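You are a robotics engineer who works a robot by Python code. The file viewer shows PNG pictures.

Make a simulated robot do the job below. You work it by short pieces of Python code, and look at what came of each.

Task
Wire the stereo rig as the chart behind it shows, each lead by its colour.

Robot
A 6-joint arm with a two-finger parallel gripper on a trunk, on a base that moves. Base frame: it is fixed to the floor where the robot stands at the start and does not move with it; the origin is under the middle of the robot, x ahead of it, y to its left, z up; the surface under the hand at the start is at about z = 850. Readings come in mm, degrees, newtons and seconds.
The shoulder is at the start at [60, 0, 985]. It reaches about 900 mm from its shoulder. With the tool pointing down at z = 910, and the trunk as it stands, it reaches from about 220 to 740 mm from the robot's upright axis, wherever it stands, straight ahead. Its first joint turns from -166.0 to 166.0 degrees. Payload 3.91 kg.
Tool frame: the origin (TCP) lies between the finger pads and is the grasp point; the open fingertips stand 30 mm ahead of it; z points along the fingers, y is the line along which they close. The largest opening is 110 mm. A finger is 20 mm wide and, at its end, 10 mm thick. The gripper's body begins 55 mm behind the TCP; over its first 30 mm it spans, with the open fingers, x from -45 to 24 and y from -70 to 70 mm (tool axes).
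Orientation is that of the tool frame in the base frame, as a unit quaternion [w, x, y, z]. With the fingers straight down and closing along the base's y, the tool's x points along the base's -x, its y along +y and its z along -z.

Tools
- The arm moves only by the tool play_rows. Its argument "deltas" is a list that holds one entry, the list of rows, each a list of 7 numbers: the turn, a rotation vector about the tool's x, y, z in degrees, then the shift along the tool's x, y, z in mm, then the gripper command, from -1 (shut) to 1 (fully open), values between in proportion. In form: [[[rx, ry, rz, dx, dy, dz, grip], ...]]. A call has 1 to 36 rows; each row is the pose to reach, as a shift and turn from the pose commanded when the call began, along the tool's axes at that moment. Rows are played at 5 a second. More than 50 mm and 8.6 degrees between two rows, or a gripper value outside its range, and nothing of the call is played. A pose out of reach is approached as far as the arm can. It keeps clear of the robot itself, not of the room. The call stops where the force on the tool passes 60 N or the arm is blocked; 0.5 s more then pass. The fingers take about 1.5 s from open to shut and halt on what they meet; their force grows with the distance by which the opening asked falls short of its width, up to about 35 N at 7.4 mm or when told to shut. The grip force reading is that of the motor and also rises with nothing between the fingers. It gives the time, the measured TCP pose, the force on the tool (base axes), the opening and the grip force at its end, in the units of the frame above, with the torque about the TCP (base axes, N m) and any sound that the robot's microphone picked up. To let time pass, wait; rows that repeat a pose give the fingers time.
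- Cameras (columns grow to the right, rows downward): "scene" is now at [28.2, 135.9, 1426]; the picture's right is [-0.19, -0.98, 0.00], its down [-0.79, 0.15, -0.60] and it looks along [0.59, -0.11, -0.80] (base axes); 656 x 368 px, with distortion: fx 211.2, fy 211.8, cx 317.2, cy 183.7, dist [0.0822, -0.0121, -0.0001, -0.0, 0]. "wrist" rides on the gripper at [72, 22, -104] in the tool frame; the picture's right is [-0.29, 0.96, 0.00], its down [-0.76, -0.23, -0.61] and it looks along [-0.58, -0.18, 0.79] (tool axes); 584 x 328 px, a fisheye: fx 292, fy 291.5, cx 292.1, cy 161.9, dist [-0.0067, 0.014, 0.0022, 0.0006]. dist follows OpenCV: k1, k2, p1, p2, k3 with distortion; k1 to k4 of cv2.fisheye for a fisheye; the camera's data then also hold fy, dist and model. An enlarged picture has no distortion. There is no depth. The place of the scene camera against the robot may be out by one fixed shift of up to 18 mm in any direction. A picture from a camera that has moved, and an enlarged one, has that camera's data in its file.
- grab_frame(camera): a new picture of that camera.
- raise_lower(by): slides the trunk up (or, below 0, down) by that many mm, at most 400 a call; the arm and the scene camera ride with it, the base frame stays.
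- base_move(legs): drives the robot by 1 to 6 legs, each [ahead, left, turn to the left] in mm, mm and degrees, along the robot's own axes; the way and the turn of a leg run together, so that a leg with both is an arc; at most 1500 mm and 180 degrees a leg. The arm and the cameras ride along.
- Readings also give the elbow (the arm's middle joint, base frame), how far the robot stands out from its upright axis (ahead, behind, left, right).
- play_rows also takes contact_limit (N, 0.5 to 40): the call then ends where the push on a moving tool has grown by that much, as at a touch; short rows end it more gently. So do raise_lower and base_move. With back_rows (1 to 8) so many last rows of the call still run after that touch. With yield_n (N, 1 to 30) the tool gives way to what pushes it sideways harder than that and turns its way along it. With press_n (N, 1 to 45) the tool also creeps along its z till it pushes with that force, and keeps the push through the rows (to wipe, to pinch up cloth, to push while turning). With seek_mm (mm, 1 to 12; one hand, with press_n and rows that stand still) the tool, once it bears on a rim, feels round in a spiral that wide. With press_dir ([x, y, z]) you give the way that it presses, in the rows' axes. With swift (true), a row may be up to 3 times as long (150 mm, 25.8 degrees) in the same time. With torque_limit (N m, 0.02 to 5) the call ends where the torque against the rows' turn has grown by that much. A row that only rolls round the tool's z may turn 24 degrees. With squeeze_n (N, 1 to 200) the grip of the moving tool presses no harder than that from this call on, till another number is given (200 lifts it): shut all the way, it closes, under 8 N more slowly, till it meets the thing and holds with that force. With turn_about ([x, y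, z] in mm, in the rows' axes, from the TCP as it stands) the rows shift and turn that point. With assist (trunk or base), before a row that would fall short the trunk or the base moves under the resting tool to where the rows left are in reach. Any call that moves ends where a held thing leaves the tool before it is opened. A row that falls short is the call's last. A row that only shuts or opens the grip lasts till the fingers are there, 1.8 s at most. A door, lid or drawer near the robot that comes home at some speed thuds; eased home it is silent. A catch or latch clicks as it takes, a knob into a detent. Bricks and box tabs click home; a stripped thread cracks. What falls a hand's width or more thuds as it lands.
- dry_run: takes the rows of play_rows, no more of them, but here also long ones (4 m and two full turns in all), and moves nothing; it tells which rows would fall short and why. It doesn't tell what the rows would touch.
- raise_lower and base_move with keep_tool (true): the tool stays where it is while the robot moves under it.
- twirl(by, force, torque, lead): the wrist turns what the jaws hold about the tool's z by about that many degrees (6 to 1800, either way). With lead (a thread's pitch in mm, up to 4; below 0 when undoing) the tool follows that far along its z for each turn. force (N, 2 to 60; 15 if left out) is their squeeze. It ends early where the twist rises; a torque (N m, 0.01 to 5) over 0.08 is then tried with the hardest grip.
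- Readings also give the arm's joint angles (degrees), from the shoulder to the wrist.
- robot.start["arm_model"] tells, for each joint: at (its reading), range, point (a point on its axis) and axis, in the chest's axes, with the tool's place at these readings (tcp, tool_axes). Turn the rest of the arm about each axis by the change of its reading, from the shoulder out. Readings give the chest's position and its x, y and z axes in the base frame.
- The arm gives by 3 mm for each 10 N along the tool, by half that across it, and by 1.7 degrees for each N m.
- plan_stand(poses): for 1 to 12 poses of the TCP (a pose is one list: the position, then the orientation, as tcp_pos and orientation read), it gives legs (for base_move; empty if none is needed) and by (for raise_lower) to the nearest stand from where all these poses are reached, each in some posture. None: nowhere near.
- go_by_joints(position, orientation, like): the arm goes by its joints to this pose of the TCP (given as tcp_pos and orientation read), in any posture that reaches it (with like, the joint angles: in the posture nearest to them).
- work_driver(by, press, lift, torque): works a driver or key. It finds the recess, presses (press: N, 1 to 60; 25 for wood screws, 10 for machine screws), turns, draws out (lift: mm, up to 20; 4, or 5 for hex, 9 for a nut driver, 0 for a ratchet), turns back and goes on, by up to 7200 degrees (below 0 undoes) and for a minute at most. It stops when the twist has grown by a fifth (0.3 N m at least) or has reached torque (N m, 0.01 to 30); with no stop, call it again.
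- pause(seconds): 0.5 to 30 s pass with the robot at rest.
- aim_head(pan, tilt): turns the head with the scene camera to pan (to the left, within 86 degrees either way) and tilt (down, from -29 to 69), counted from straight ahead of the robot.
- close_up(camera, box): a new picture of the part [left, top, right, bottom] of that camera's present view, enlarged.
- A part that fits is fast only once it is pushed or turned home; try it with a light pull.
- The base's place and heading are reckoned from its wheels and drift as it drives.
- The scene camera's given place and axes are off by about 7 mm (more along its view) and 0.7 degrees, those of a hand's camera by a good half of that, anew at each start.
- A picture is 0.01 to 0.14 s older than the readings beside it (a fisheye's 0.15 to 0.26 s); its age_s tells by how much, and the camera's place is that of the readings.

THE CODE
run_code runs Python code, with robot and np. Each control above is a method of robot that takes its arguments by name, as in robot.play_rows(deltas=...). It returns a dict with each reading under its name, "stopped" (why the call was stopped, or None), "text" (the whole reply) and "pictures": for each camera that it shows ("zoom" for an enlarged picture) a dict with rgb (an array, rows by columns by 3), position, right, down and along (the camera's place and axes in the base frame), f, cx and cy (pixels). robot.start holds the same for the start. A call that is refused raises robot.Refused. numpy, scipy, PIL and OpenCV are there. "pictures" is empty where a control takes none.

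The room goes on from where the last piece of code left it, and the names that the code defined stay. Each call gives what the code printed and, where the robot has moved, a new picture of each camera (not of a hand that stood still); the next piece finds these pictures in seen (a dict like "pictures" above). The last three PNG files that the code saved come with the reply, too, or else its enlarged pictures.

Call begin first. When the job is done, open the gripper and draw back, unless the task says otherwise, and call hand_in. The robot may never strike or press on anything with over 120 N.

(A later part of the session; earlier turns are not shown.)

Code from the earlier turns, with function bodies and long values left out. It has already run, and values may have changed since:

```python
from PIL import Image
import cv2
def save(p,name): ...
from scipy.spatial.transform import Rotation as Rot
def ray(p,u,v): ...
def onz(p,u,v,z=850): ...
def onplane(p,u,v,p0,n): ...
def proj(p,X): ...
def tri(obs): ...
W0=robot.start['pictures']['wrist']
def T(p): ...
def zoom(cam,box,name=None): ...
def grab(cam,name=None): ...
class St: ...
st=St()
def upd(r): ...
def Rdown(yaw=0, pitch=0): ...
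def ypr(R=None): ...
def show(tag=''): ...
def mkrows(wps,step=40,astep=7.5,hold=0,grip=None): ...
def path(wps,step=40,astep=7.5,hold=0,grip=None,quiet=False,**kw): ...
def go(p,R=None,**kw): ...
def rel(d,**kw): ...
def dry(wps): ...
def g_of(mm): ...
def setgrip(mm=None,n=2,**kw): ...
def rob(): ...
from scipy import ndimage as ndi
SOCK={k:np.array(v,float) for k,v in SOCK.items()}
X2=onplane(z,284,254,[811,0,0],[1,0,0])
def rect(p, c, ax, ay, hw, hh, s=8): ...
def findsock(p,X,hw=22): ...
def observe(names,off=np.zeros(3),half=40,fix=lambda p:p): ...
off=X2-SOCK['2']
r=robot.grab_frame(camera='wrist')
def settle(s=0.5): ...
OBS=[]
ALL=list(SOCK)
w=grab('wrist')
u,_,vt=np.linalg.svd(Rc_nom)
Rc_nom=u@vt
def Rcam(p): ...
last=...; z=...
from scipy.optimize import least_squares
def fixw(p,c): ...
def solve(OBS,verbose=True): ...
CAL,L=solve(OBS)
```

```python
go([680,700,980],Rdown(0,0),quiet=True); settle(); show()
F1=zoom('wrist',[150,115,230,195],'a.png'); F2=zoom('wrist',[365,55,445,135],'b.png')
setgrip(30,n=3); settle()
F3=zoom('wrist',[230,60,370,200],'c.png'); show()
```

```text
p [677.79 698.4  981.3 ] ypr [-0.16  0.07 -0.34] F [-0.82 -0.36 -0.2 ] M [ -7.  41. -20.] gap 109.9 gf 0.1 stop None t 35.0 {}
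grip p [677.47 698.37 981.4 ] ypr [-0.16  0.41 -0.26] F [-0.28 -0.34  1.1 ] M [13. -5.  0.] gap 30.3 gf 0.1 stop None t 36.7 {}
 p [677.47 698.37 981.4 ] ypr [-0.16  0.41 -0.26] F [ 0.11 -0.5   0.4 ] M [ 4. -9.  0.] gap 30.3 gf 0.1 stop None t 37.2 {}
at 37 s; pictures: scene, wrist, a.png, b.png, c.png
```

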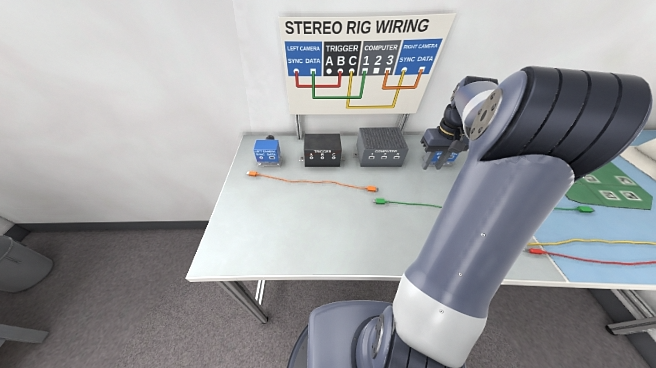

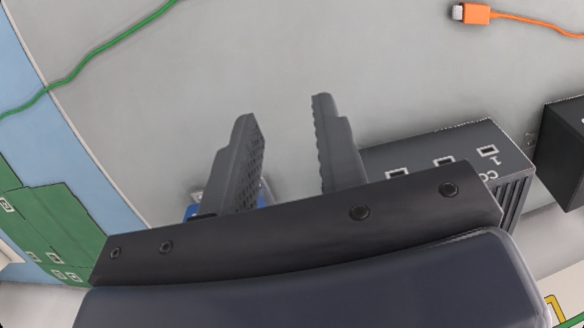

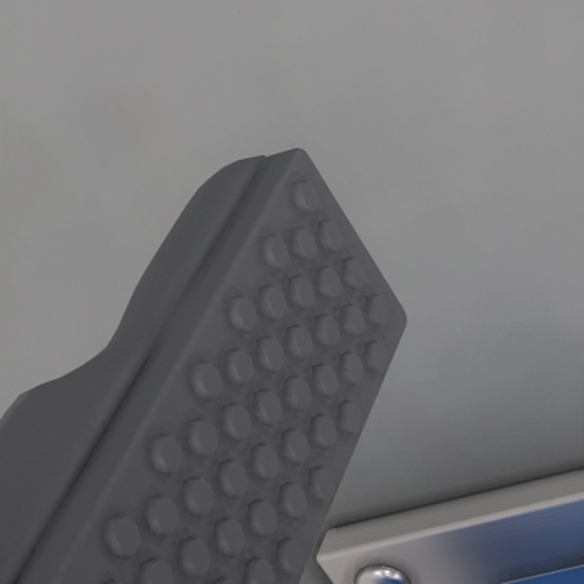

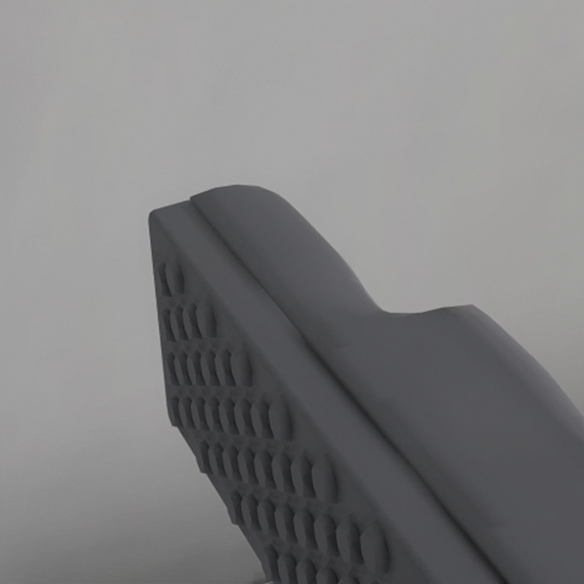

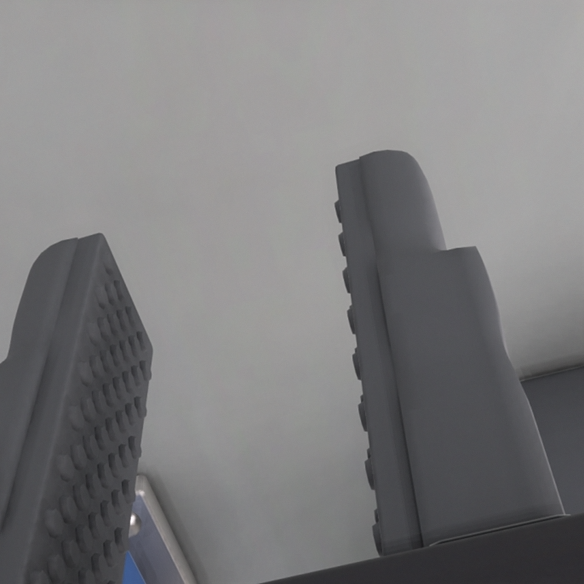

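```python
Rc0=Rot.from_rotvec(np.radians([-0.10,0.06,-0.04])).as_matrix()@Rc_nom   # reported camera rotation in tool
Pc0=np.array([72,22.5,-103.7])
def intool(p,Pc=None,Rc=None):
    q=dict(p); q['position']=Pc0 if Pc is None else Pc; q['right'],q['down'],q['along']=(Rc0 if Rc is None else Rc).T; return q
FP=[(F1,302,148,10,-55),(F1,407,322,-10,-55),(F2,148,211,10,55),(F3,102,233,10,-15.15),(F3,153,352,-10,-15.15),(F3,335,165,10,15.15)]
def fres(c,e=0.6,hw=10):
    res=[]
    for F,u,v,x,y in FP:
        oo,d=ray(fixw(intool(F),c),u,v); vv=np.array([x/10*hw,y+np.sign(y)*e,30])-oo
        res+=list(vv-(vv@d)*d)
    return np.array(res)
print(fres(np.zeros(6)).reshape(-1,3))
for e in (0,0.6,1.0):
    s=least_squares(lambda c:np.r_[fres(c,e),c[3:]/0.4*0.2],np.zeros(6)); print(e,s.x,np.abs(s.fun).max(), fixw(intool(F1),s.x)['position'])
s=least_squares(lambda c:np.r_[fres(c[:6],c[6],c[7]),(c[3:6]-CAL[3:])/0.2*0.2],np.r_[np.zeros(7),10]); print(s.x,np.abs(s.fun).max(), fixw(intool(F1),s.x[:6])['position'])
```

```text
[[-0.5   0.73  0.2 ]
 [-1.09  1.05 -0.03]
 [-0.77  2.23 -0.86]
 [-0.67  1.54  0.15]
 [-1.09  1.66 -0.16]
 [-0.86  1.67 -0.29]]
0 [ 1.89 -0.03  0.09 -0.14 -0.01  0.15] 0.6952526168940825 [  71.42   24.3  -103.61]
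0.6 [ 1.77  0.62 -1.75 -0.02  0.01  0.22] 0.2384640040396988 [  72.03   24.36 -105.47]
1.0 [ 1.7   1.06 -2.98  0.05  0.03  0.27] 0.16764396032965578 [  72.44   24.41 -106.7 ]
[ 0.32  1.61 -2.77  0.24  0.5   0.39  0.89  9.89] 0.14448859505080236 [  72.3    22.93 -106.88]
at 37 s; pictures: none, as the robot has not moved
```

```python
st.pc=st.p.copy(); st.Rc=st.R.copy()
def mkrows(wps,step=40,astep=7.5,hold=0,grip=None):
    g=st.grip if grip is None else grip
    rows=[];p0,R0=st.pc,st.Rc;pp,Rp=p0,R0
    for p,R in wps:
        p=np.array(p,float);R=Rp if R is None else R
        rv=Rot.from_matrix(Rp.T@R).as_rotvec()
        n=max(1,int(np.ceil(max(np.linalg.norm(p-pp)/step,np.degrees(np.linalg.norm(rv))/astep)-1e-6)))
        for i in range(1,n+1):
            pi=pp+(p-pp)*i/n;Ri=Rp@Rot.from_rotvec(rv*i/n).as_matrix()
            rows.append(list(np.degrees(Rot.from_matrix(R0.T@Ri).as_rotvec()))+list(R0.T@(pi-p0))+[g])
        pp,Rp=p,R
    rows+= [rows[-1]]*hold
    return [[float(x) for x in r] for r in rows],pp,Rp
def sync(): st.pc=st.p.copy(); st.Rc=st.R.copy()
def path(wps,step=40,astep=7.5,hold=0,grip=None,quiet=False,**kw):
    if grip is not None: st.grip=grip
    rows,pp,Rp=mkrows(wps,step,astep,hold)
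    assert len(rows)<=36,len(rows)
    r=upd(robot.play_rows(deltas=[rows],**kw))
    st.pc,st.Rc=pp,Rp
    if r['stopped'] or 'press_n' in kw or 'yield_n' in kw or np.linalg.norm(st.p-pp)>6: 
        sync(); print('SYNC', r['stopped'])
    if not quiet: show()
    return r
def rel(d,**kw): return path([(st.pc+np.array(d,float),None)],**kw)
def dry(wps): return robot.dry_run(deltas=[mkrows(wps,200,40)[0]])['text']
def blend(k=0.25):
    st.pc=st.pc+k*(st.p-st.pc); st.Rc=st.Rc@Rot.from_rotvec(k*Rot.from_matrix(st.Rc.T@st.R).as_rotvec()).as_matrix()
for k in SOCK: SOCK[k][0]=789; SOCK[k][2]=897
setgrip(110,n=3)
CAL=np.array([0.32,1.61,-2.77,0.24,0.5,0.39])
FX=lambda p:fixw(p,CAL)
LOG=[]
views=[([700,590,950],0,30),([740,585,955],-10,10),([690,660,960],-35,30),([620,800,990],0,25),([720,900,955],35,25),([730,1040,955],0,20),([700,1120,955],-35,30),([700,1160,955],35,30),([720,1250,950],0,30),([735,1250,955],15,10)]
for p,yw,pt in views:
    go(p,Rdown(yw,pt),quiet=True); settle(); print(st.p-st.pc, ypr()-ypr(st.Rc)); n0=len(OBS); observe(ALL,fix=FX)
    for o in OBS[n0:]: o['pc']=st.pc.copy(); o['Rc']=st.Rc.copy()
```

```text
grip p [677.6  698.32 980.8 ] ypr [-0.16  0.3  -0.29] F [-0.2   0.46  0.8 ] M [ 18.   8. -30.] gap 109.9 gf 0.0 stop None t 39.0 {}
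[-0.14  0.84 -1.2 ] [ 0.14 -0.1   0.24]
[('2', None), ('3', None), ('RS', [789.0, 613.5, 898.2], np.float64(13.1), np.float64(13.0)), ('RD', [789.0, 572.3, 898.1], np.float64(20.4), np.float64(12.4))]
[ 1.79  3.49 -1.7 ] [ 0.26 -0.28 -0.06]
[('3', None), ('RS', [789.0, 612.2, 894.9], np.float64(13.1), np.float64(13.1)), ('RD', [789.0, 570.8, 894.6], np.float64(20.5), np.float64(12.5))]
[-0.02  1.91 -1.3 ] [ 0.3  -0.22  0.22]
[('3', [789.0, 767.9, 898.5], np.float64(20.2), np.float64(12.5)), ('RS', [789.0, 610.6, 898.2], np.float64(12.9), np.float64(12.9)), ('RD', [789.0, 570.0, 898.0], np.float64(20.0), np.float64(12.2))]
[ 0.01  1.87 -0.7 ] [ 0.2  -0.35  0.09]
[('A', [789.0, 1094.0, 899.4], np.float64(13.1), np.float64(13.0)), ('B', [789.0, 1050.6, 899.1], np.float64(13.1), np.float64(13.0)), ('C', [789.0, 1007.3, 898.9], np.float64(13.1), np.float64(12.9)), ('1', [789.0, 861.7, 898.1], np.float64(20.2), np.float64(12.5)), ('2', [789.0, 814.9, 897.9], np.float64(20.1), np.float64(12.5)), ('3', [789.0, 768.1, 897.6], np.float64(20.1), np.float64(12.5)), ('RS', None), ('RD', None)]
[-0.54  1.16 -0.6 ] [-0.38 -0.15  0.21]
[('LS', [789.0, 1291.2, 897.2], np.float64(13.9), np.float64(13.4)), ('LD', None), ('A', None), ('B', [789.0, 1049.7, 896.3], np.float64(13.2), np.float64(13.2)), ('C', [789.0, 1006.1, 896.1], np.float64(13.4), np.float64(13.2)), ('1', None), ('2', [789.0, 812.6, 895.5], np.float64(20.1), np.float64(12.6)), ('3', [789.0, 765.6, 895.3], np.float64(20.0), np.float64(12.6))]
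[-1.78  1.6  -1.1 ] [ 0.17 -0.01  0.07]
[('LS', [789.0, 1278.4, 898.0], np.float64(13.1), np.float64(13.0)), ('LD', [789.0, 1237.0, 897.7], np.float64(20.5), np.float64(12.4)), ('A', [789.0, 1084.9, 897.3], np.float64(13.1), np.float64(13.0)), ('B', [789.0, 1042.0, 897.1], np.float64(12.9), np.float64(13.0)), ('C', [789.0, 999.2, 897.0], np.float64(13.0), np.float64(12.9)), ('1', [789.0, 855.7, 896.6], np.float64(19.8), np.float64(12.4)), ('2', [789.0, 809.5, 896.4], np.float64(19.8), np.float64(12.4)), ('3', [789.0, 763.5, 896.2], np.float64(19.8), np.float64(12.4))]
[ 0.5   1.62 -0.7 ] [ 0.14 -0.25 -0.16]
[('LD', [789.0, 1235.8, 897.1], np.float64(20.4), np.float64(12.4)), ('A', [789.0, 1084.3, 897.3], np.float64(13.0), np.float64(13.0)), ('B', [789.0, 1041.8, 897.3], np.float64(12.8), np.float64(12.9)), ('C', [789.0, 999.5, 897.4], np.float64(12.8), np.float64(12.9)), ('1', [789.0, 857.8, 897.6], np.float64(19.8), np.float64(12.2)), ('2', [789.0, 812.6, 896.8], np.float64(19.8), np.float64(12.4)), ('3', None), ('RS', None), ('RD', None)]
[1.42 1.83 0.3 ] [ 0.09 -0.04  0.2 ]
[('LS', [789.0, 1276.4, 897.9], np.float64(13.0), np.float64(12.9)), ('LD', [789.0, 1235.4, 897.8], np.float64(20.2), np.float64(12.2)), ('A', [789.0, 1084.9, 897.2], np.float64(12.9), np.float64(12.9)), ('B', [789.0, 1042.5, 897.1], np.float64(12.9), np.float64(12.9)), ('C', [789.0, 1000.3, 897.0], np.float64(12.8), np.float64(12.8))]
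[-0.97  1.83 -1.  ] [ 0.24 -0.22  0.31]
[('LS', [789.0, 1272.7, 897.1], np.float64(13.0), np.float64(13.0)), ('LD', [789.0, 1231.9, 897.0], np.float64(20.1), np.float64(12.4)), ('A', [789.0, 1081.7, 896.5], np.float64(12.9), np.float64(13.0)), ('B', [789.0, 1039.3, 896.3], np.float64(12.8), np.float64(12.9)), ('C', [789.0, 997.2, 896.2], np.float64(12.8), np.float64(12.9))]
[-0.76  1.56  0.1 ] [ 0.21 -0.35  0.15]
[('LS', [789.0, 1272.6, 897.3], np.float64(12.9), np.float64(12.9)), ('LD', [789.0, 1231.8, 897.0], np.float64(20.2), np.float64(12.5)), ('A', [789.0, 1081.3, 895.8], np.float64(12.9), np.float64(12.9)), ('B', [789.0, 1038.8, 895.5], np.float64(12.8), np.float64(12.9)), ('C', [789.0, 996.4, 895.2], np.float64(12.9), np.float64(12.9))]
at 60 s; pictures: scene, wrist, 187_zoom.png, 188_zoom.png, 189_zoom.png
```

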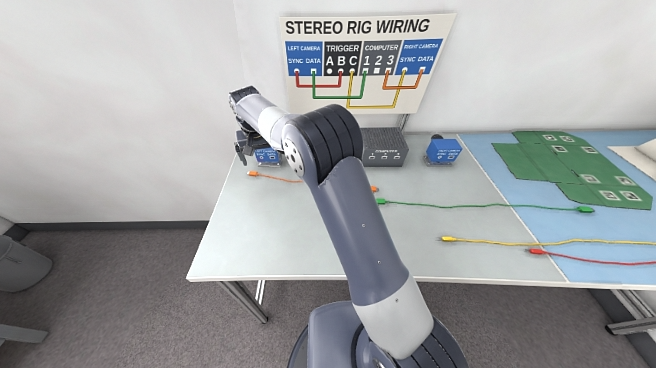

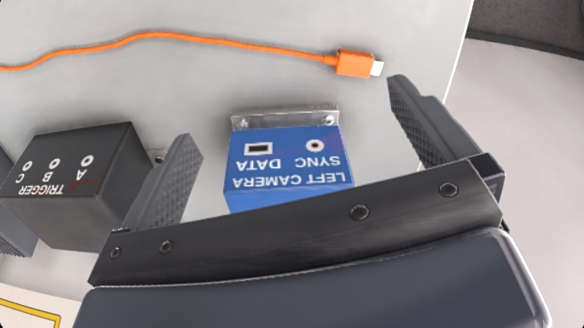

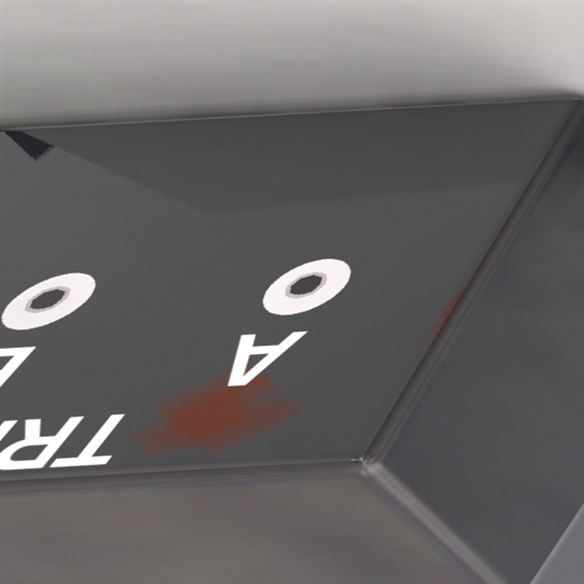

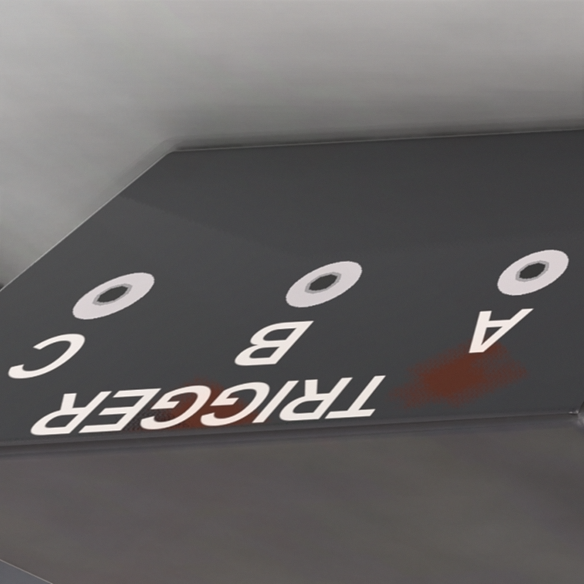

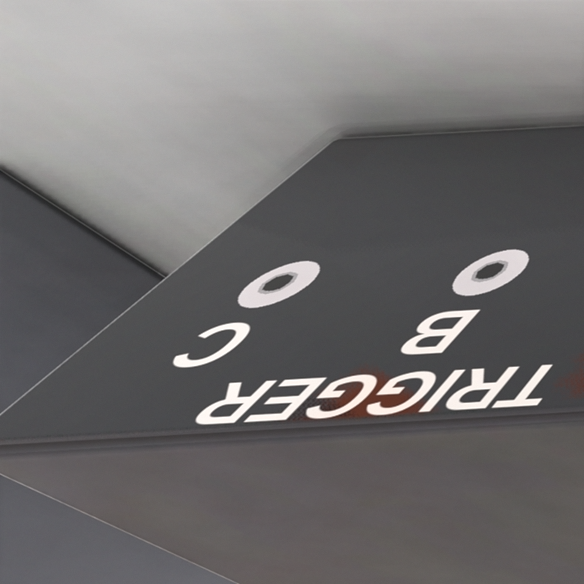

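```python
last=None
for o in OBS:
    if 'pc' in o and (last is None or np.any(last!=o['p'])):
        last=o['p']; z=o['z']
        print(o['p'],o['R'].T@(z['position']-o['p']), z['position']-(o['pc']+o['Rc']@Pc0), np.degrees(Rot.from_matrix(Rcam(z)@(o['Rc']@Rc0).T).as_rotvec()))
def solve2(OBS,usef=True,sp=0.8,sr=0.15):
    names=sorted({o['n'] for o in OBS}); keys=sorted({tuple(o['p']) for o in OBS})
    ni=np.array([names.index(o['n']) for o in OBS]); ki=np.array([keys.index(tuple(o['p'])) for o in OBS])
    P=np.array([o['z']['position'] for o in OBS]); R=np.array([Rcam(o['z']) for o in OBS])
    D=np.array([[(o['uv'][0]-o['z']['cx'])/o['z']['f'],(o['uv'][1]-o['z']['cy'])/o['z']['f'],1] for o in OBS]); D/=np.linalg.norm(D,axis=1)[:,None]
    N=len(names);K=len(keys)
    def f(x):
        c=x[:6];X=x[7:7+3*N].reshape(-1,3);E=x[7+3*N:].reshape(-1,6)
        oo=P+R@c[:3]+E[ki,:3]; d=np.einsum('nij,nj->ni',R,D@Rot.from_rotvec(np.radians(c[3:])).as_matrix().T)
        d=Rot.from_rotvec(np.radians(E[ki,3:])).apply(d)
        v=X[ni]-oo; r=(v-(v*d).sum(1)[:,None]*d)*200/np.linalg.norm(v,axis=1)[:,None]
        f.r=r
        return np.r_[r.ravel()/0.12,(E[:,:3]/sp).ravel(),(E[:,3:]/sr).ravel(),c[:3]/5,c[3:]/0.5,(x[6]-0.6)/0.4,fres(c,x[6])/0.3*usef]
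    s=least_squares(f,np.r_[CAL,0.6,np.concatenate([SOCK[n] for n in names]),np.zeros(6*K)]); f(s.x)
    print('c',s.x[:7],'rms',np.sqrt((f.r**2).sum(1).mean()),'cost',s.cost)
    X=s.x[7:7+3*N].reshape(-1,3)
    for i,n in enumerate(names): print(n,X[i])
    print(s.x[7+3*N:].reshape(-1,6).std(0))
    return s.x[:6],dict(zip(names,X))
c1,L1=solve2(OBS,False); c2,L2=solve2(OBS,True)
```

```text
[699.86 590.84 948.8 ] [  72.11   23.64 -104.82] [-0.81  1.25 -0.01] [0.22 0.   0.32]
[741.79 588.49 953.3 ] [  71.93   20.26 -103.86] [ 1.73  0.94 -1.12] [0.06 0.2  0.37]
[689.98 661.91 958.7 ] [  70.08   24.68 -103.61] [2.09 1.89 0.09] [0.31 0.08 0.27]
[620.01 801.87 989.3 ] [  71.66   24.09 -104.25] [0.38 2.93 0.64] [0.15 0.23 0.32]
[719.46 901.16 954.4 ] [  70.26   23.18 -102.88] [ 0.69  3.26 -0.26] [ 0.01  0.38 -0.14]
[ 728.22 1041.6   953.9 ] [  69.64   23.65 -103.19] [ 0.55  2.32 -0.72] [-0.03  0.11  0.13]
[ 700.5  1121.62  954.3 ] [  73.44   24.52 -103.66] [ 0.84  3.87 -1.01] [-0.02  0.16  0.  ]
[ 701.42 1161.83  955.3 ] [  71.51   22.89 -102.9 ] [ 2.15  2.16 -0.01] [0.09 0.22 0.22]
[ 719.03 1251.83  949.  ] [  70.96   23.37 -103.61] [ 0.04  1.67 -0.01] [0.13 0.2  0.28]
[ 734.24 1251.56  955.1 ] [  70.41   22.19 -103.51] [1.46 1.22 0.78] [0.07 0.14 0.12]
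c [ 2.69 -0.23 -1.7   0.14 -0.24  0.13  0.6 ] rms 0.05109558994776483 cost 14.575528828812791
1 [784.98 858.67 898.09]
2 [784.94 812.71 898.05]
3 [784.76 766.72 898.17]
A [ 785.44 1084.76  897.82]
B [ 785.31 1042.78  897.89]
C [ 785.22 1000.79  897.94]
LD [ 786.   1232.81  897.41]
LS [ 786.13 1272.9   897.34]
RD [784.44 572.63 898.03]
RS [784.42 612.79 898.14]
[0.43 0.37 0.32 0.04 0.05 0.05]
c [ 2.56  1.15 -2.2   0.15 -0.26  0.14  0.81] rms 0.05153819594709879 cost 16.408420218112326
1 [785.09 858.29 899.46]
2 [785.05 812.33 899.41]
3 [784.85 766.32 899.53]
A [ 785.63 1084.38  899.19]
B [ 785.47 1042.39  899.27]
C [ 785.37 1000.41  899.32]
LD [ 786.27 1232.47  898.75]
LS [ 786.43 1272.58  898.68]
RD [784.5  572.16 899.38]
RS [784.51 612.31 899.47]
[0.47 0.39 0.32 0.04 0.05 0.05]
at 60 s; pictures: none, as the robot has not moved
```

```python
CAL=c2; SOCK=L2
def wgrab(name=None): return FX(grab('wrist',name))
def wzoom(X,half=45,name=None,w=None):
    w=wgrab() if w is None else w
    c=proj(w,X); c=np.array([np.clip(c[0],half,584-half),np.clip(c[1],half,328-half)])
    return FX(zoom('wrist',[c[0]-half,c[1]-half,c[0]+half,c[1]+half],name))
def campose():
    w=grab('wrist'); u,_,vt=np.linalg.svd(Rcam(w)); R=(u@vt)@Rc0.T
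    return w['position']-R@Pc0,R
def wsync(k=0.6,s=0.5):
    if s: settle(s)
    p,R=campose(); d=p-st.pc
    st.pc=st.pc+k*d; st.Rc=st.Rc@Rot.from_rotvec(k*Rot.from_matrix(st.Rc.T@R).as_rotvec()).as_matrix()
    return d
print(wsync())
path([([650,1100,990],Rdown(40,0)),([620,850,940],Rdown(90,0))],grip=g_of(60)); print(wsync())
V1=wzoom([630,850,856],75,'a.png')
```

```text
[1.24 1.51 0.56]
 p [619.39 851.02 939.7 ] ypr [90.18  0.1  -0.06] F [ 0.73 -0.66 -0.1 ] M [ 27.  12. -10.] gap 59.7 gf 0.0 stop None t 63.2 {}
[ 0.8   2.27 -1.09]
at 64 s; pictures: scene, wrist, a.png
```

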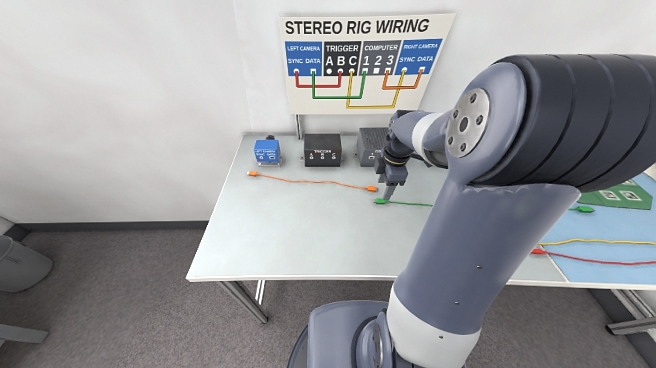

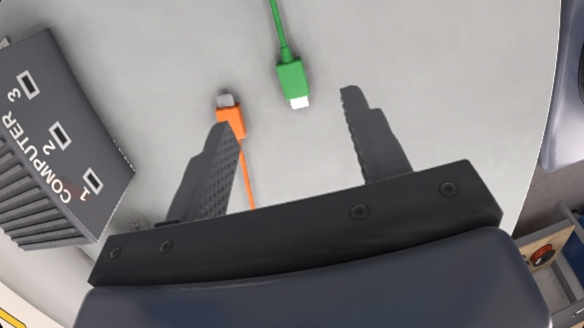

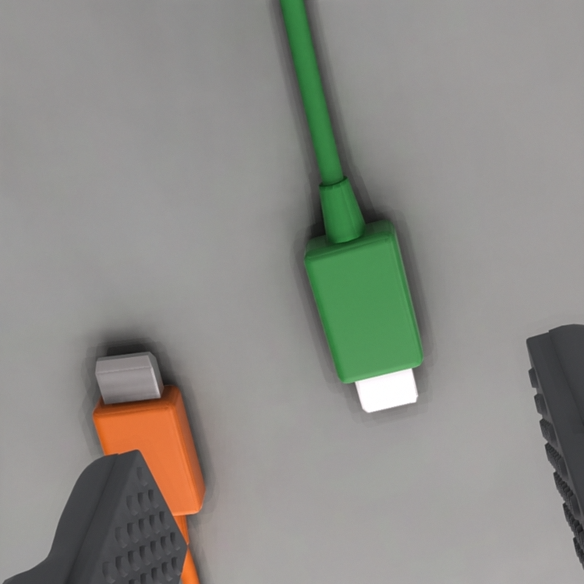

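```python
go([620,905,930],Rdown(90,0),quiet=True); print(wsync())
V2=wzoom([630,850,856],75,'a.png')
path([([620,860,950],Rdown(40,10)),([600,825,915],Rdown(0,40))],grip=1); print(wsync())
V3=wzoom([630,850,856],65,'b.png')
```

```text
[-2.35  0.73 -0.08]
 p [598.09 823.01 913.4 ] ypr [-0.05 39.98  0.23] F [-0.28  0.64  0.5 ] M [-17.  14.  20.] gap 109.7 gf 0.1 stop None t 69.5 {}
[-0.3  -0.53 -1.77]
at 70 s; pictures: scene, wrist, a.png, b.png
```

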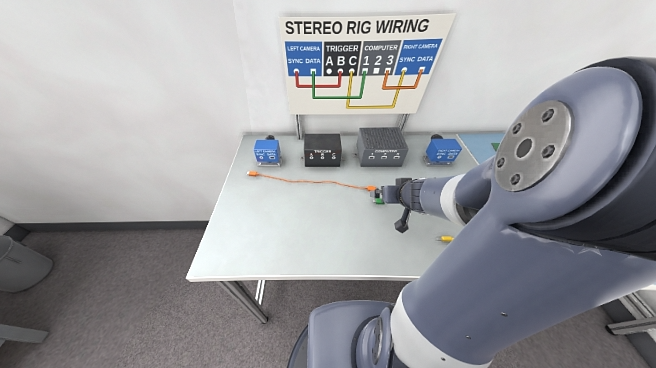

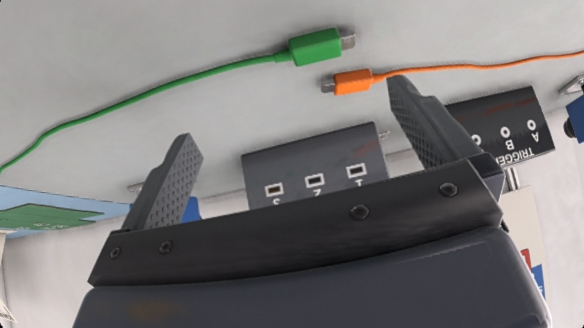

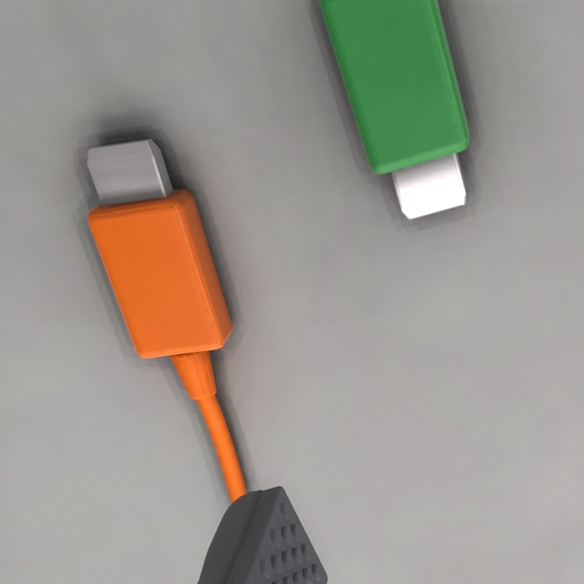

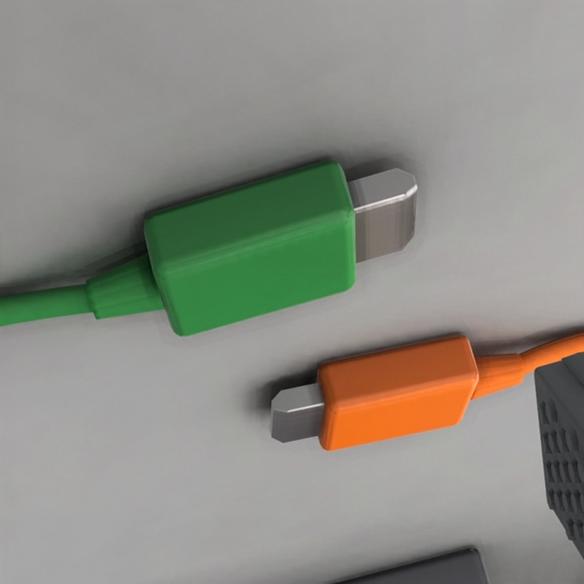

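```python
from scipy.spatial import ConvexHull
HUE={'green':(50,80),'orange':(6,17),'yellow':(19,33),'red':(-8,5)}
def cmask(rgb,col,smin=95):
    h=cv2.cvtColor(rgb,cv2.COLOR_RGB2HSV).astype(int); H=h[...,0]; H=np.where(H>160,H-180,H)
    lo,hi=HUE[col]
    m=(H>=lo)&(H<=hi)&(h[...,1]>smin)&(h[...,2]>35)
    return ndi.binary_fill_holes(ndi.binary_opening(m,iterations=1))
def contour(p,col,step=3):
    m=cmask(p['rgb'],col).astype(np.uint8)
    cs,_=cv2.findContours(m,cv2.RETR_EXTERNAL,cv2.CHAIN_APPROX_NONE)
    P=np.concatenate([c[:,0] for c in cs if len(c)>60]).astype(float)[::step]
    h,w=m.shape
    return P[(P[:,0]>2)&(P[:,1]>2)&(P[:,0]<w-3)&(P[:,1]<h-3)]
_i=np.arange(60)+.5; _ph=np.arccos(1-2*_i/60); _th=np.pi*(1+5**.5)*_i
SPH=np.r_[np.c_[np.cos(_th)*np.sin(_ph),np.sin(_th)*np.sin(_ph),np.cos(_ph)],np.eye(3),-np.eye(3)]
def boxpts(L,W,H,r,x0=0):
    C=np.array([[a*(L/2-r)+x0,b*(W/2-r),c*(H/2-r)] for a in(-1,1) for b in(-1,1) for c in(-1,1)])
    return (C[:,None]+r*SPH[None]).reshape(-1,3)
def sdist(p,pts3,P):
    uv=proj(p,pts3); E=ConvexHull(uv).equations
    return (P@E[:,:2].T+E[:,2]).max(1)+0.5
def Rz(a): return Rot.from_euler('z',a,degrees=True).as_matrix()
def overlay(p,parts,name=None,dots=()):
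    im=p['rgb'].copy()
    for pts in parts:
        uv=proj(p,pts); h=uv[ConvexHull(uv).vertices]
        cv2.polylines(im,[(h*16).astype(np.int32)],True,(255,0,255),1,cv2.LINE_AA,4)
    for d in dots:
        uv=proj(p,d); cv2.drawMarker(im,(int(round(uv[0])),int(round(uv[1]))),(0,255,255),cv2.MARKER_CROSS,12,1)
    if name: Image.fromarray(im).save(name)
    return im
for v in (V1,V2,V3): print(v['position'])
g0=tri([(V1,365,310),(V3,258,280)]); o0=tri([(V2,155,283),(V3,398,410)]); print(g0,o0)
Cs={(c,i):contour(v,c) for c in('green','orange') for i,v in enumerate((V1,V2,V3))}
def f(x):
    B=boxpts(*x[:4]); res=[]
    for k,c in enumerate(('green','orange')):
        q=x[5+3*k:8+3*k]; pts=B@Rz(q[2]).T+[q[0],q[1],x[4]]
        for i,v in enumerate((V1,V2,V3)): res.append(sdist(v,pts,Cs[c,i]))
    return np.concatenate(res)
x=np.array([28,18,11,1.2,g0[0][2]-5.5,g0[0][0],g0[0][1],90,o0[0][0],o0[0][1],-95])
for sc in (8,3,1.5): x=least_squares(f,x,loss='cauchy',f_scale=sc,diff_step=None,x_scale=1).x
print(x)
B=boxpts(*x[:4]); parts=[B@Rz(x[7]).T+[x[5],x[6],x[4]],B@Rz(x[10]).T+[x[8],x[9],x[4]]]
for v,n in zip((V1,V2,V3),'abc'): overlay(v,parts,n+'.png')
xfit=x
```

```text
[ 595.73  780.58 1045.04]
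[ 592.85  834.08 1036.14]
[476.57 849.18 948.7 ]
(array([616.9 , 850.01, 856.59]), [0.76, 0.76]) (array([670.83, 868.71, 855.93]), [0.01, 0.01])
[  44.63   14.99   10.45    0.    852.4   615.45  840.87   87.59  672.78  877.69 -100.6 ]
at 70 s; pictures: a.png, b.png, c.png
```

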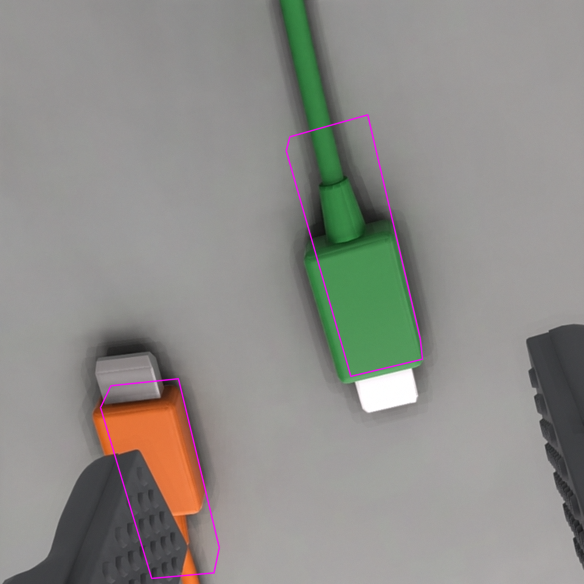

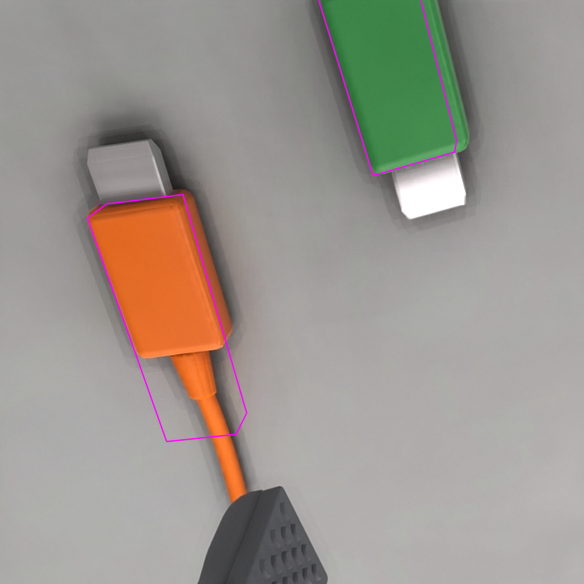

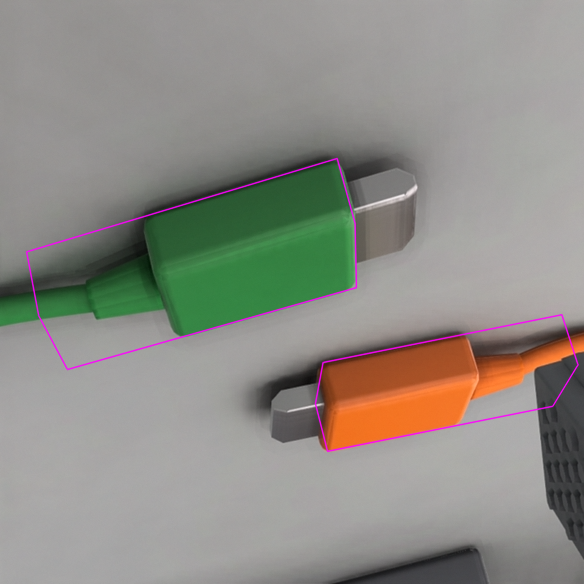

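```python
def contour(p,col,step=3,rad=24,near=0.42):
    m=cmask(p['rgb'],col).astype(np.uint8)
    core=ndi.distance_transform_edt(m)>rad
    dd=ndi.distance_transform_edt(~core)
    cs,_=cv2.findContours(m,cv2.RETR_EXTERNAL,cv2.CHAIN_APPROX_NONE)
    P=np.concatenate([c[:,0] for c in cs if len(c)>60])[::step]
    P=P[dd[P[:,1],P[:,0]]<rad*(1+near)].astype(float)
    h,w=m.shape
    return P[(P[:,0]>2)&(P[:,1]>2)&(P[:,0]<w-3)&(P[:,1]<h-3)]
Cs={(c,i):contour(v,c,rad=28) for c in('green','orange') for i,v in enumerate((V1,V2,V3))}
def f(x):
    B=boxpts(*x[:4]); res=[]
    for k,c in enumerate(('green','orange')):
        q=x[5+3*k:8+3*k]; pts=B@Rz(q[2]).T+[q[0],q[1],x[4]]
        for i,v in enumerate((V1,V2,V3)):
            e=np.r_[x[11:14],0,0,0] if i==1 else np.zeros(6)
            res.append(sdist(v,pts+e[:3],Cs[c,i]))
    return np.r_[np.concatenate(res),x[11:14]*5]
x=np.array([28,18,11,1.2,852,g0[0][0],g0[0][1],90,o0[0][0],o0[0][1],-95,0,0,0])
for sc in (4,2,1): x=least_squares(f,x,loss='cauchy',f_scale=sc).x
print(x)
B=boxpts(*x[:4]); parts=[B@Rz(x[7]).T+[x[5],x[6],x[4]],B@Rz(x[10]).T+[x[8],x[9],x[4]]]
ims=[overlay(v,parts) for v in (V1,V2,V3)]; Image.fromarray(np.hstack(ims)).save('a.png')
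xfit=x
zt=x[4]+2.25
for nm,v,pp in [('g tongue',V1,[(355,383),(412,370),(363,407),(417,397),(367,412),(413,402)]),('g tongue',V2,[(392,174),(456,155),(403,213),(466,198),(409,218),(463,204)]),('o tongue',V2,[(99,205),(163,196),(88,155),(151,146)])]:
    c=x[5:8] if nm[0]=='g' else x[8:11]
    print(nm,[ (Rz(c[2]).T@(onz(v,u,w_,zt)-[c[0],c[1],x[4]])).round(1)[:2].tolist() for u,w_ in pp])
```

```text
[ 27.51  17.42   9.13   0.   851.52 617.25 849.45  87.74 672.71 869.14 -99.57  -2.54   0.16   0.85]
g tongue [[17.2, -6.1], [17.3, 6.1], [22.9, -5.9], [23.6, 5.8], [24.3, -5.3], [24.5, 4.7]]
g tongue [[15.0, -3.3], [14.9, 8.7], [21.8, -3.4], [22.3, 8.5], [22.9, -2.6], [23.1, 7.7]]
o tongue [[15.1, 4.4], [15.1, -7.8], [23.4, 3.2], [23.3, -8.5]]
at 70 s; pictures: a.png
```

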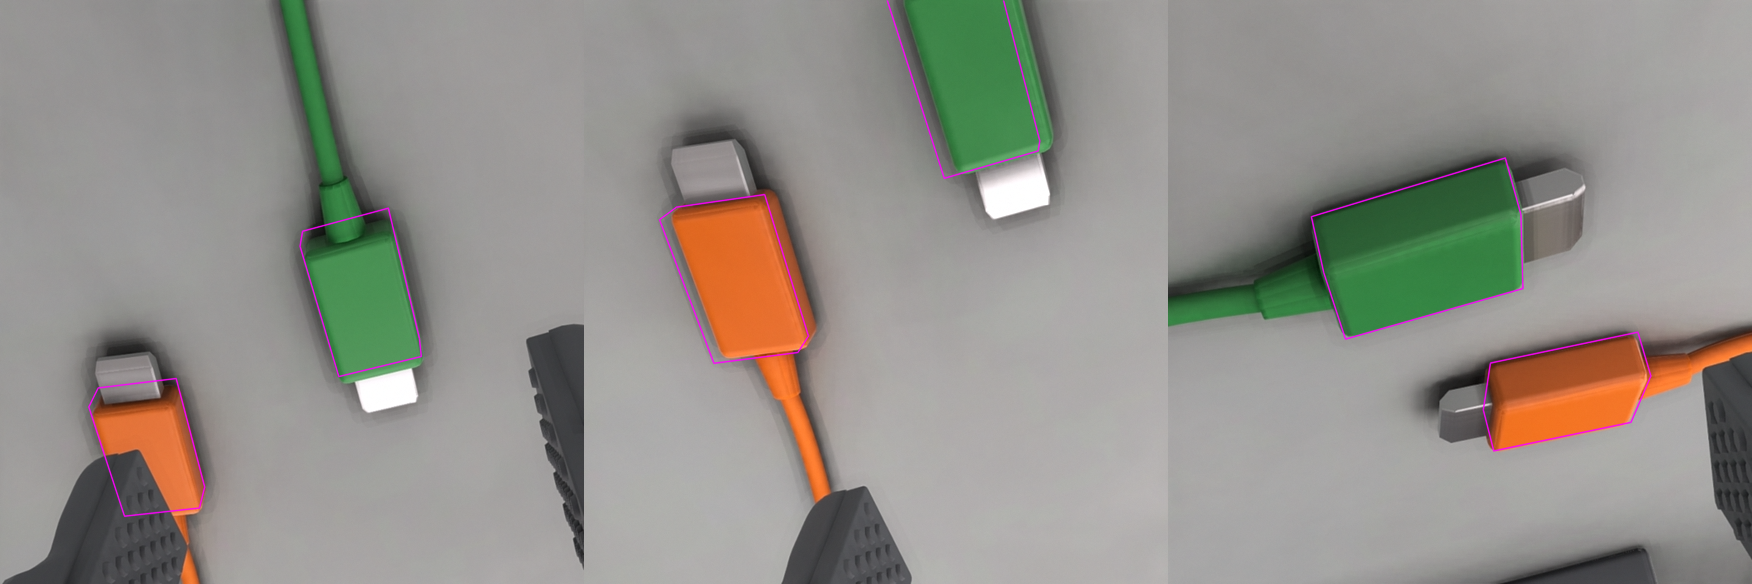

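```python
O2=[o for o in OBS if 'pc' in o]
O3=[]
for o in O2:
    q=dict(o); z=dict(o['z']); z['position']=o['pc']+o['Rc']@Pc0+np.array([0.9,2.1,-0.15]); R=Rot.from_rotvec(np.radians([0.1,0.17,0.19])).as_matrix()@o['Rc']@Rc0; z['right'],z['down'],z['along']=R.T; q['z']=z; O3.append(q)
_=solve2(O2); _=solve2(O3)
path([([580,900,950],Rdown(0,10)),([560,980,900],Rdown(0,0))],grip=g_of(20)); print(wsync(0.3))
go([560,980,886],quiet=True); print(wsync(0.3))
r=go([560,980,872],step=1,contact_limit=2.5); print(r['text']); settle(); show(); print(campose()[0])
```

```text
c [ 2.58  1.13 -1.97  0.16 -0.26  0.12  0.77] rms 0.048660918796736216 cost 9.632327707995712
1 [785.4  858.43 899.43]
2 [785.45 812.41 899.25]
3 [785.33 766.22 899.33]
A [ 785.78 1084.49  899.19]
B [ 785.66 1042.51  899.24]
C [ 785.57 1000.55  899.3 ]
LD [ 786.4  1232.49  898.72]
LS [ 786.55 1272.58  898.63]
RD [784.78 572.18 899.34]
RS [784.74 612.33 899.46]
[0.31 0.44 0.27 0.04 0.04 0.05]
c [ 2.26  1.06 -2.32  0.11 -0.15  0.15  0.83] rms 0.044668602977463716 cost 7.551274524748371
1 [785.99 858.41 899.1 ]
2 [786.27 812.22 898.75]
3 [786.32 765.98 898.71]
A [ 785.6  1084.67  899.42]
B [ 785.58 1042.65  899.4 ]
C [ 785.62 1000.61  899.37]
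LD [ 785.36 1232.66  899.59]
LS [ 785.15 1272.48  899.77]
RD [782.07 573.48 901.75]
RS [782.43 613.   901.55]
[0.23 0.13 0.22 0.03 0.03 0.08]
 p [559.77 978.94 901.5 ] ypr [-0.28 -0.    0.  ] F [ 0.4   0.83 -1.1 ] M [  8. -18. -20.] gap 20.4 gf 0.1 stop None t 72.3 {}
[0.95 0.04 1.85]
[ 1.7  -0.28  0.73]
SYNC stopped in row 9: the force on the tool changed by as much as was asked; the commanded pose now lies on the row's line, as far along as the tool got
 p [561.36 980.29 879.9 ] ypr [-0.39 -0.11 -0.02] F [ 0.88 -0.27  1.5 ] M [-14. -17.  10.] gap 20.5 gf 0.3 stop stopped in row 9: the force on the tool changed by as much as was asked; the commanded pose now lies on the row's line, as far along as the tool got t 76.4 {}
clock: 76.4
tcp_pos: [909.8, 669.6, 879.9]
orientation: [-0.001, 0.21, 0.978, 0.0]
ft_force: [0.7, -0.6, 1.5]
moment: [-0.02, -0.01, 0.01]
finger_gap: 20.5
grasp_force: 0.3
joint angles: [-12.0, 24.0, 0.0, 107.3, 0.0, 48.6, 12.4]
elbow: [679.7, 714.8, 1328.0]
joints allow a turn about the tool's z of: [160.0, -180.0]
trunk travel left (down, up): [-425.0, 165.0]
robot x, y, heading: [506.2, 767.1, -23.8]
stands out: [459.0, 296.0, 296.0, 296.0]
chest position: [508.6, 766.2, 984.8]
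chest axes: [[0.9145, -0.4046, -0.0005], [0.4046, 0.9145, -0.0006], [0.0007, 0.0003, 1.0]]
head pan, tilt: [0.0, 48.0]
stopped in row 9: the force on the tool changed by as much as was asked; the commanded pose now lies on the row's line, as far along as the tool got
 p [561.19 980.44 879.9 ] ypr [-0.39 -0.11 -0.02] F [ 0.53 -0.2   1.2 ] M [-13.   5.  30.] gap 20.4 gf 0.5 stop None t 76.9 {}
[561.49 980.77 879.77]
at 77 s; pictures: scene, wrist
```

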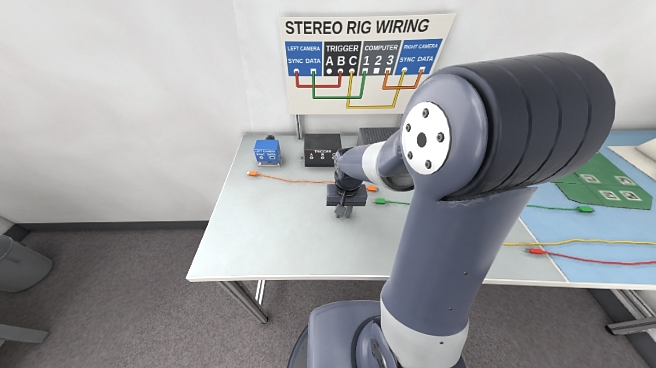

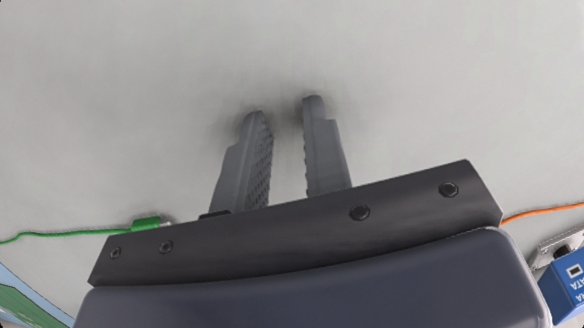

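```python
rel([0,0,40],quiet=True)
def f(x):
    B=boxpts(x[0],x[1],x[2],1.2); res=[]
    for k,c in enumerate(('green','orange')):
        q=x[3+3*k:6+3*k]; pts=B@Rz(q[2]).T+[q[0],q[1],850+x[2]/2]
        for i,v in enumerate((V1,V2,V3)): res.append(sdist(v,pts+x[9+3*i:12+3*i],Cs[c,i]))
    return np.r_[np.concatenate(res),x[9:]*3]
x=np.r_[28,18,10,xfit[5:11],np.zeros(9)]
for sc in (4,2): x=least_squares(f,x,loss='soft_l1',f_scale=sc).x
for sc in (2,1): x=least_squares(lambda x:np.r_[np.sign(f(x)[:-9])*sc*np.sqrt(np.log1p((f(x)[:-9]/sc)**2)),x[9:]*3],x).x
print(x)
USB=tuple(x[:3])
def cpic(p,pc=None,Rc=None):
    # picture with camera pose from the commanded pose
    pc=st.pc if pc is None else pc; Rc=st.Rc if Rc is None else Rc
    q=dict(p); q['position']=pc+Rc@Pc0; q['right'],q['down'],q['along']=(Rc@Rc0).T; return FX(q)
def wzoom(X,half=45,name=None):
    w=cpic(W0); c=proj(w,X); c=np.array([np.clip(c[0],half,584-half),np.clip(c[1],half,328-half)])
    return cpic(zoom('wrist',[c[0]-half,c[1]-half,c[0]+half,c[1]+half],name))
def fit_table(v,col,x0,name='a.png'):
    B=MODEL[col](); zc=ZC[col]
    scale=v['f']/np.linalg.norm(v['position']-[x0[0],x0[1],zc])
    C=contour(v,col,rad=RAD[col]*scale)
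    uv0=proj(v,[x0[0],x0[1],zc]); m=cmask(v['rgb'],col); core=ndi.distance_transform_edt(m)>RAD[col]*scale
    lab,n=ndi.label(core); cs=np.array(ndi.center_of_mass(core,lab,range(1,n+1)))[:,::-1]; c=cs[np.argmin(np.linalg.norm(cs-uv0,axis=1))]
    C=C[np.linalg.norm(C-c,axis=1)<25*scale]
    X=onz(v,c[0],c[1],zc); x=np.array([X[0],X[1],x0[2]])
    ff=lambda x:sdist(v,B@Rz(x[2]).T+[x[0],x[1],zc],C)
    for sc in (6,3,1.5): x=least_squares(ff,x,loss='cauchy',f_scale=sc).x
    overlay(v,[B@Rz(x[2]).T+[x[0],x[1],zc]],name); print('plug',x,'med res px',np.median(np.abs(ff(x))).round(2))
    return x
MODEL={'green':lambda:boxpts(*USB,1.2),'orange':lambda:boxpts(*USB,1.2)}; ZC={'green':850+USB[2]/2,'orange':850+USB[2]/2}; RAD={'green':5.2,'orange':5.2}
path([([600,870,925],Rdown(60,0)),([616,846,905],Rdown(88,0))],grip=g_of(40)); print(wsync(0.3))
v=wzoom([616,848,855],50); P=fit_table(v,'green',[616,848,88])
```

```text
[ 27.06  17.29   9.9  615.09 849.71  87.74 669.5  868.9  -99.86   1.94   0.45  -0.25  -0.69  -0.2    0.25  -1.25  -0.24  -1.13]
 p [615.19 845.66 905.9 ] ypr [88.53  0.16  0.04] F [-0.86  0.71  0.1 ] M [ 30. -19.  10.] gap 39.9 gf 0.0 stop None t 81.2 {}
[-0.41  0.01  0.63]
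plug [614.89 844.48  87.22] med res px 2.34
at 82 s; pictures: scene, wrist, a.png
```

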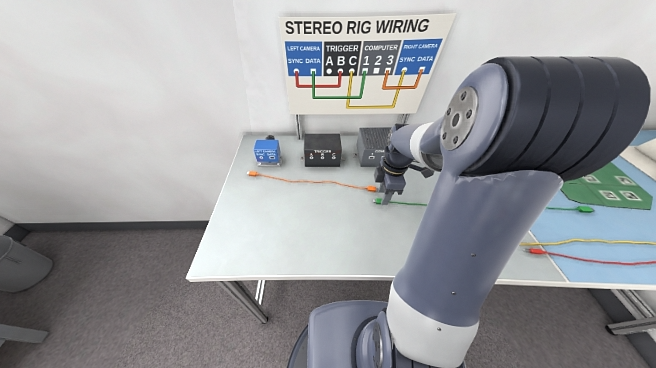

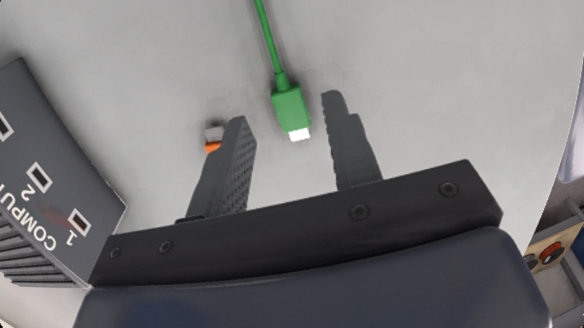

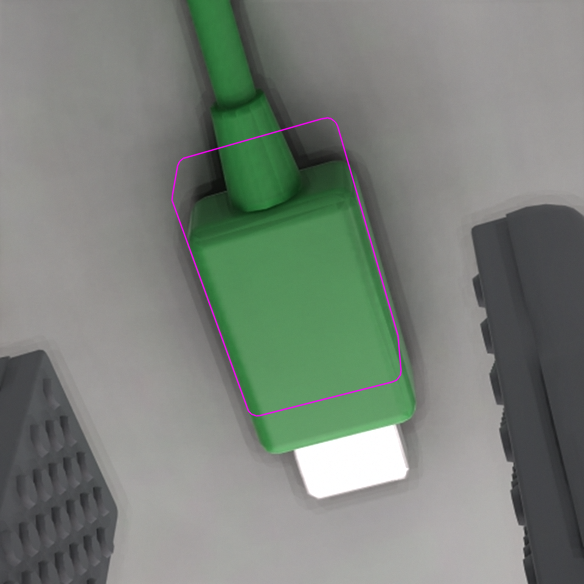

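```python
SMIN={'green':55,'orange':90,'yellow':80,'red':80}
def cmask(rgb,col):
    h=cv2.cvtColor(rgb,cv2.COLOR_RGB2HSV).astype(int); H=h[...,0]; H=np.where(H>160,H-180,H)
    lo,hi=HUE[col]
    m=(H>=lo)&(H<=hi)&(h[...,1]>SMIN[col])&(h[...,2]>35)
    return ndi.binary_fill_holes(ndi.binary_opening(m,iterations=1))
def irls(ff,x,scs=(10,5,3,2,1.5),prior=None):
    x=np.array(x,float)
    for sc in scs:
        for it in range(2):
            w=1/np.sqrt(1+(ff(x)/sc)**2)
            x0=x.copy()
            g=(lambda d:w*ff(x0+d)) if prior is None else (lambda d:np.r_[w*ff(x0+d),prior(x0+d)])
            x=x0+least_squares(g,np.zeros(len(x)),method='lm',diff_step=None,max_nfev=60).x
    return x
def bodyC(v,col,X):
    scale=v['f']/((np.array(X)-v['position'])@v['along'])
    C=contour(v,col,rad=RAD[col]*scale,near=0.3)
    uv0=proj(v,X); m=cmask(v['rgb'],col); core=ndi.distance_transform_edt(m)>RAD[col]*scale
    lab,n=ndi.label(core); cs=np.array(ndi.center_of_mass(core,lab,range(1,n+1)))[:,::-1]; c=cs[np.argmin(np.linalg.norm(cs-uv0,axis=1))]
    return C[np.linalg.norm(C-c,axis=1)<25*scale],c
def fit_table(v,col,x0,name='a.png'):
    B=MODEL[col](); zc=ZC[col]
    C,c=bodyC(v,col,[x0[0],x0[1],zc])
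    X=onz(v,c[0],c[1],zc); x=np.array([X[0],X[1],x0[2]])
    ff=lambda x:sdist(v,B@Rz(x[2]).T+[x[0],x[1],zc],C)
    x=irls(ff,x)
    im=overlay(v,[B@Rz(x[2]).T+[x[0],x[1],zc]])
    for a_,b_ in C.astype(int): im[b_,a_]=(0,0,255)
    if name: Image.fromarray(im).save(name)
    print('plug',x,'med res px',np.median(np.abs(ff(x))).round(2))
    return x
P=fit_table(v,'green',[616,848,88])
C,c=bodyC(v,'green',[P[0],P[1],855])
x=irls(lambda x:sdist(v,boxpts(x[3],x[4],10,1.2)@Rz(x[2]).T+[x[0],x[1],855],C),np.r_[P,27,17]); print(x)
```

```text
plug [615.02 849.48  87.81] med res px 1.49
[614.98 849.34  87.22  27.46  17.6 ]
at 82 s; pictures: a.png
```

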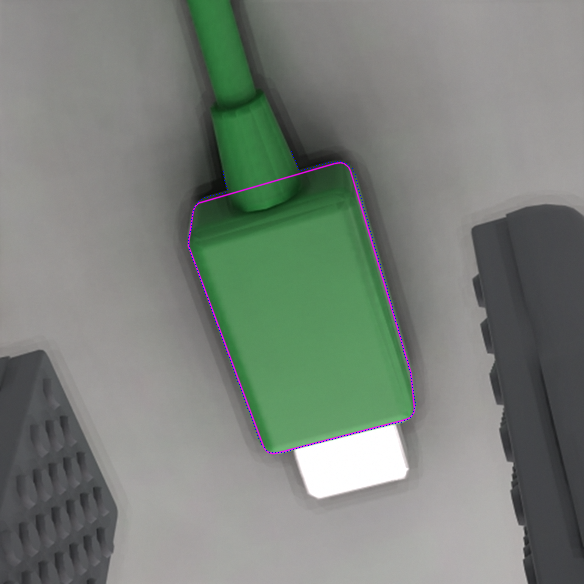

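```python
USB=(27.4,17.5,10.0)
def fwd(a): return np.array([np.cos(np.radians(a)),np.sin(np.radians(a)),0])
def descend(P,back=2,op=32,z=881.3):
    g=np.array([P[0],P[1],0])-back*fwd(P[2])
    go(g+[0,0,897],Rdown(P[2]),grip=g_of(op),quiet=True,hold=1)
    go(g+[0,0,z],step=4,contact_limit=4,hold=1)
def close(**kw):
    st.grip=-1.0; upd(robot.play_rows(deltas=[[[0,0,0,0,0,0,-1.0]]*3],**kw)); show('closed')
def toolpic(p): return cpic(p,np.zeros(3),np.eye(3))
TP=toolpic(W0)
def hzoom(name=None,half=55):
    c=proj(TP,[-6,0,25]); return zoom('wrist',[c[0]-half,c[1]-half,c[0]+half,c[1]+half],name)
RP0=np.diag([-1.,1,-1])  # plug axes (x tip, z up) in tool axes
descend(P); wzoom([P[0],P[1],855],55,'a.png')
close(); settle(); H0=hzoom('b.png')
rel([0,0,12],step=4); settle(); H1=hzoom('c.png')
```

```text
p [613.64 846.95 881.1 ] ypr [88.27 -0.04  0.16] F [ 0.31  0.03 -0.2 ] M [-9. -4.  0.] gap 32.1 gf 0.1 stop None t 83.4 {}
closed p [614.72 846.98 880.9 ] ypr [87.76 -0.04  0.16] F [-0.55 -0.24 -0.8 ] M [-22.   1.  10.] gap 17.2 gf 35.4 stop None t 84.6 {}
 p [613.11 848.9  892.2 ] ypr [87.76 -0.04  0.16] F [-0.42 -0.29 -0.4 ] M [-30.  19.  30.] gap 17.2 gf 35.1 stop None t 86.1 {}
at 87 s; pictures: scene, wrist, a.png, b.png, c.png
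```

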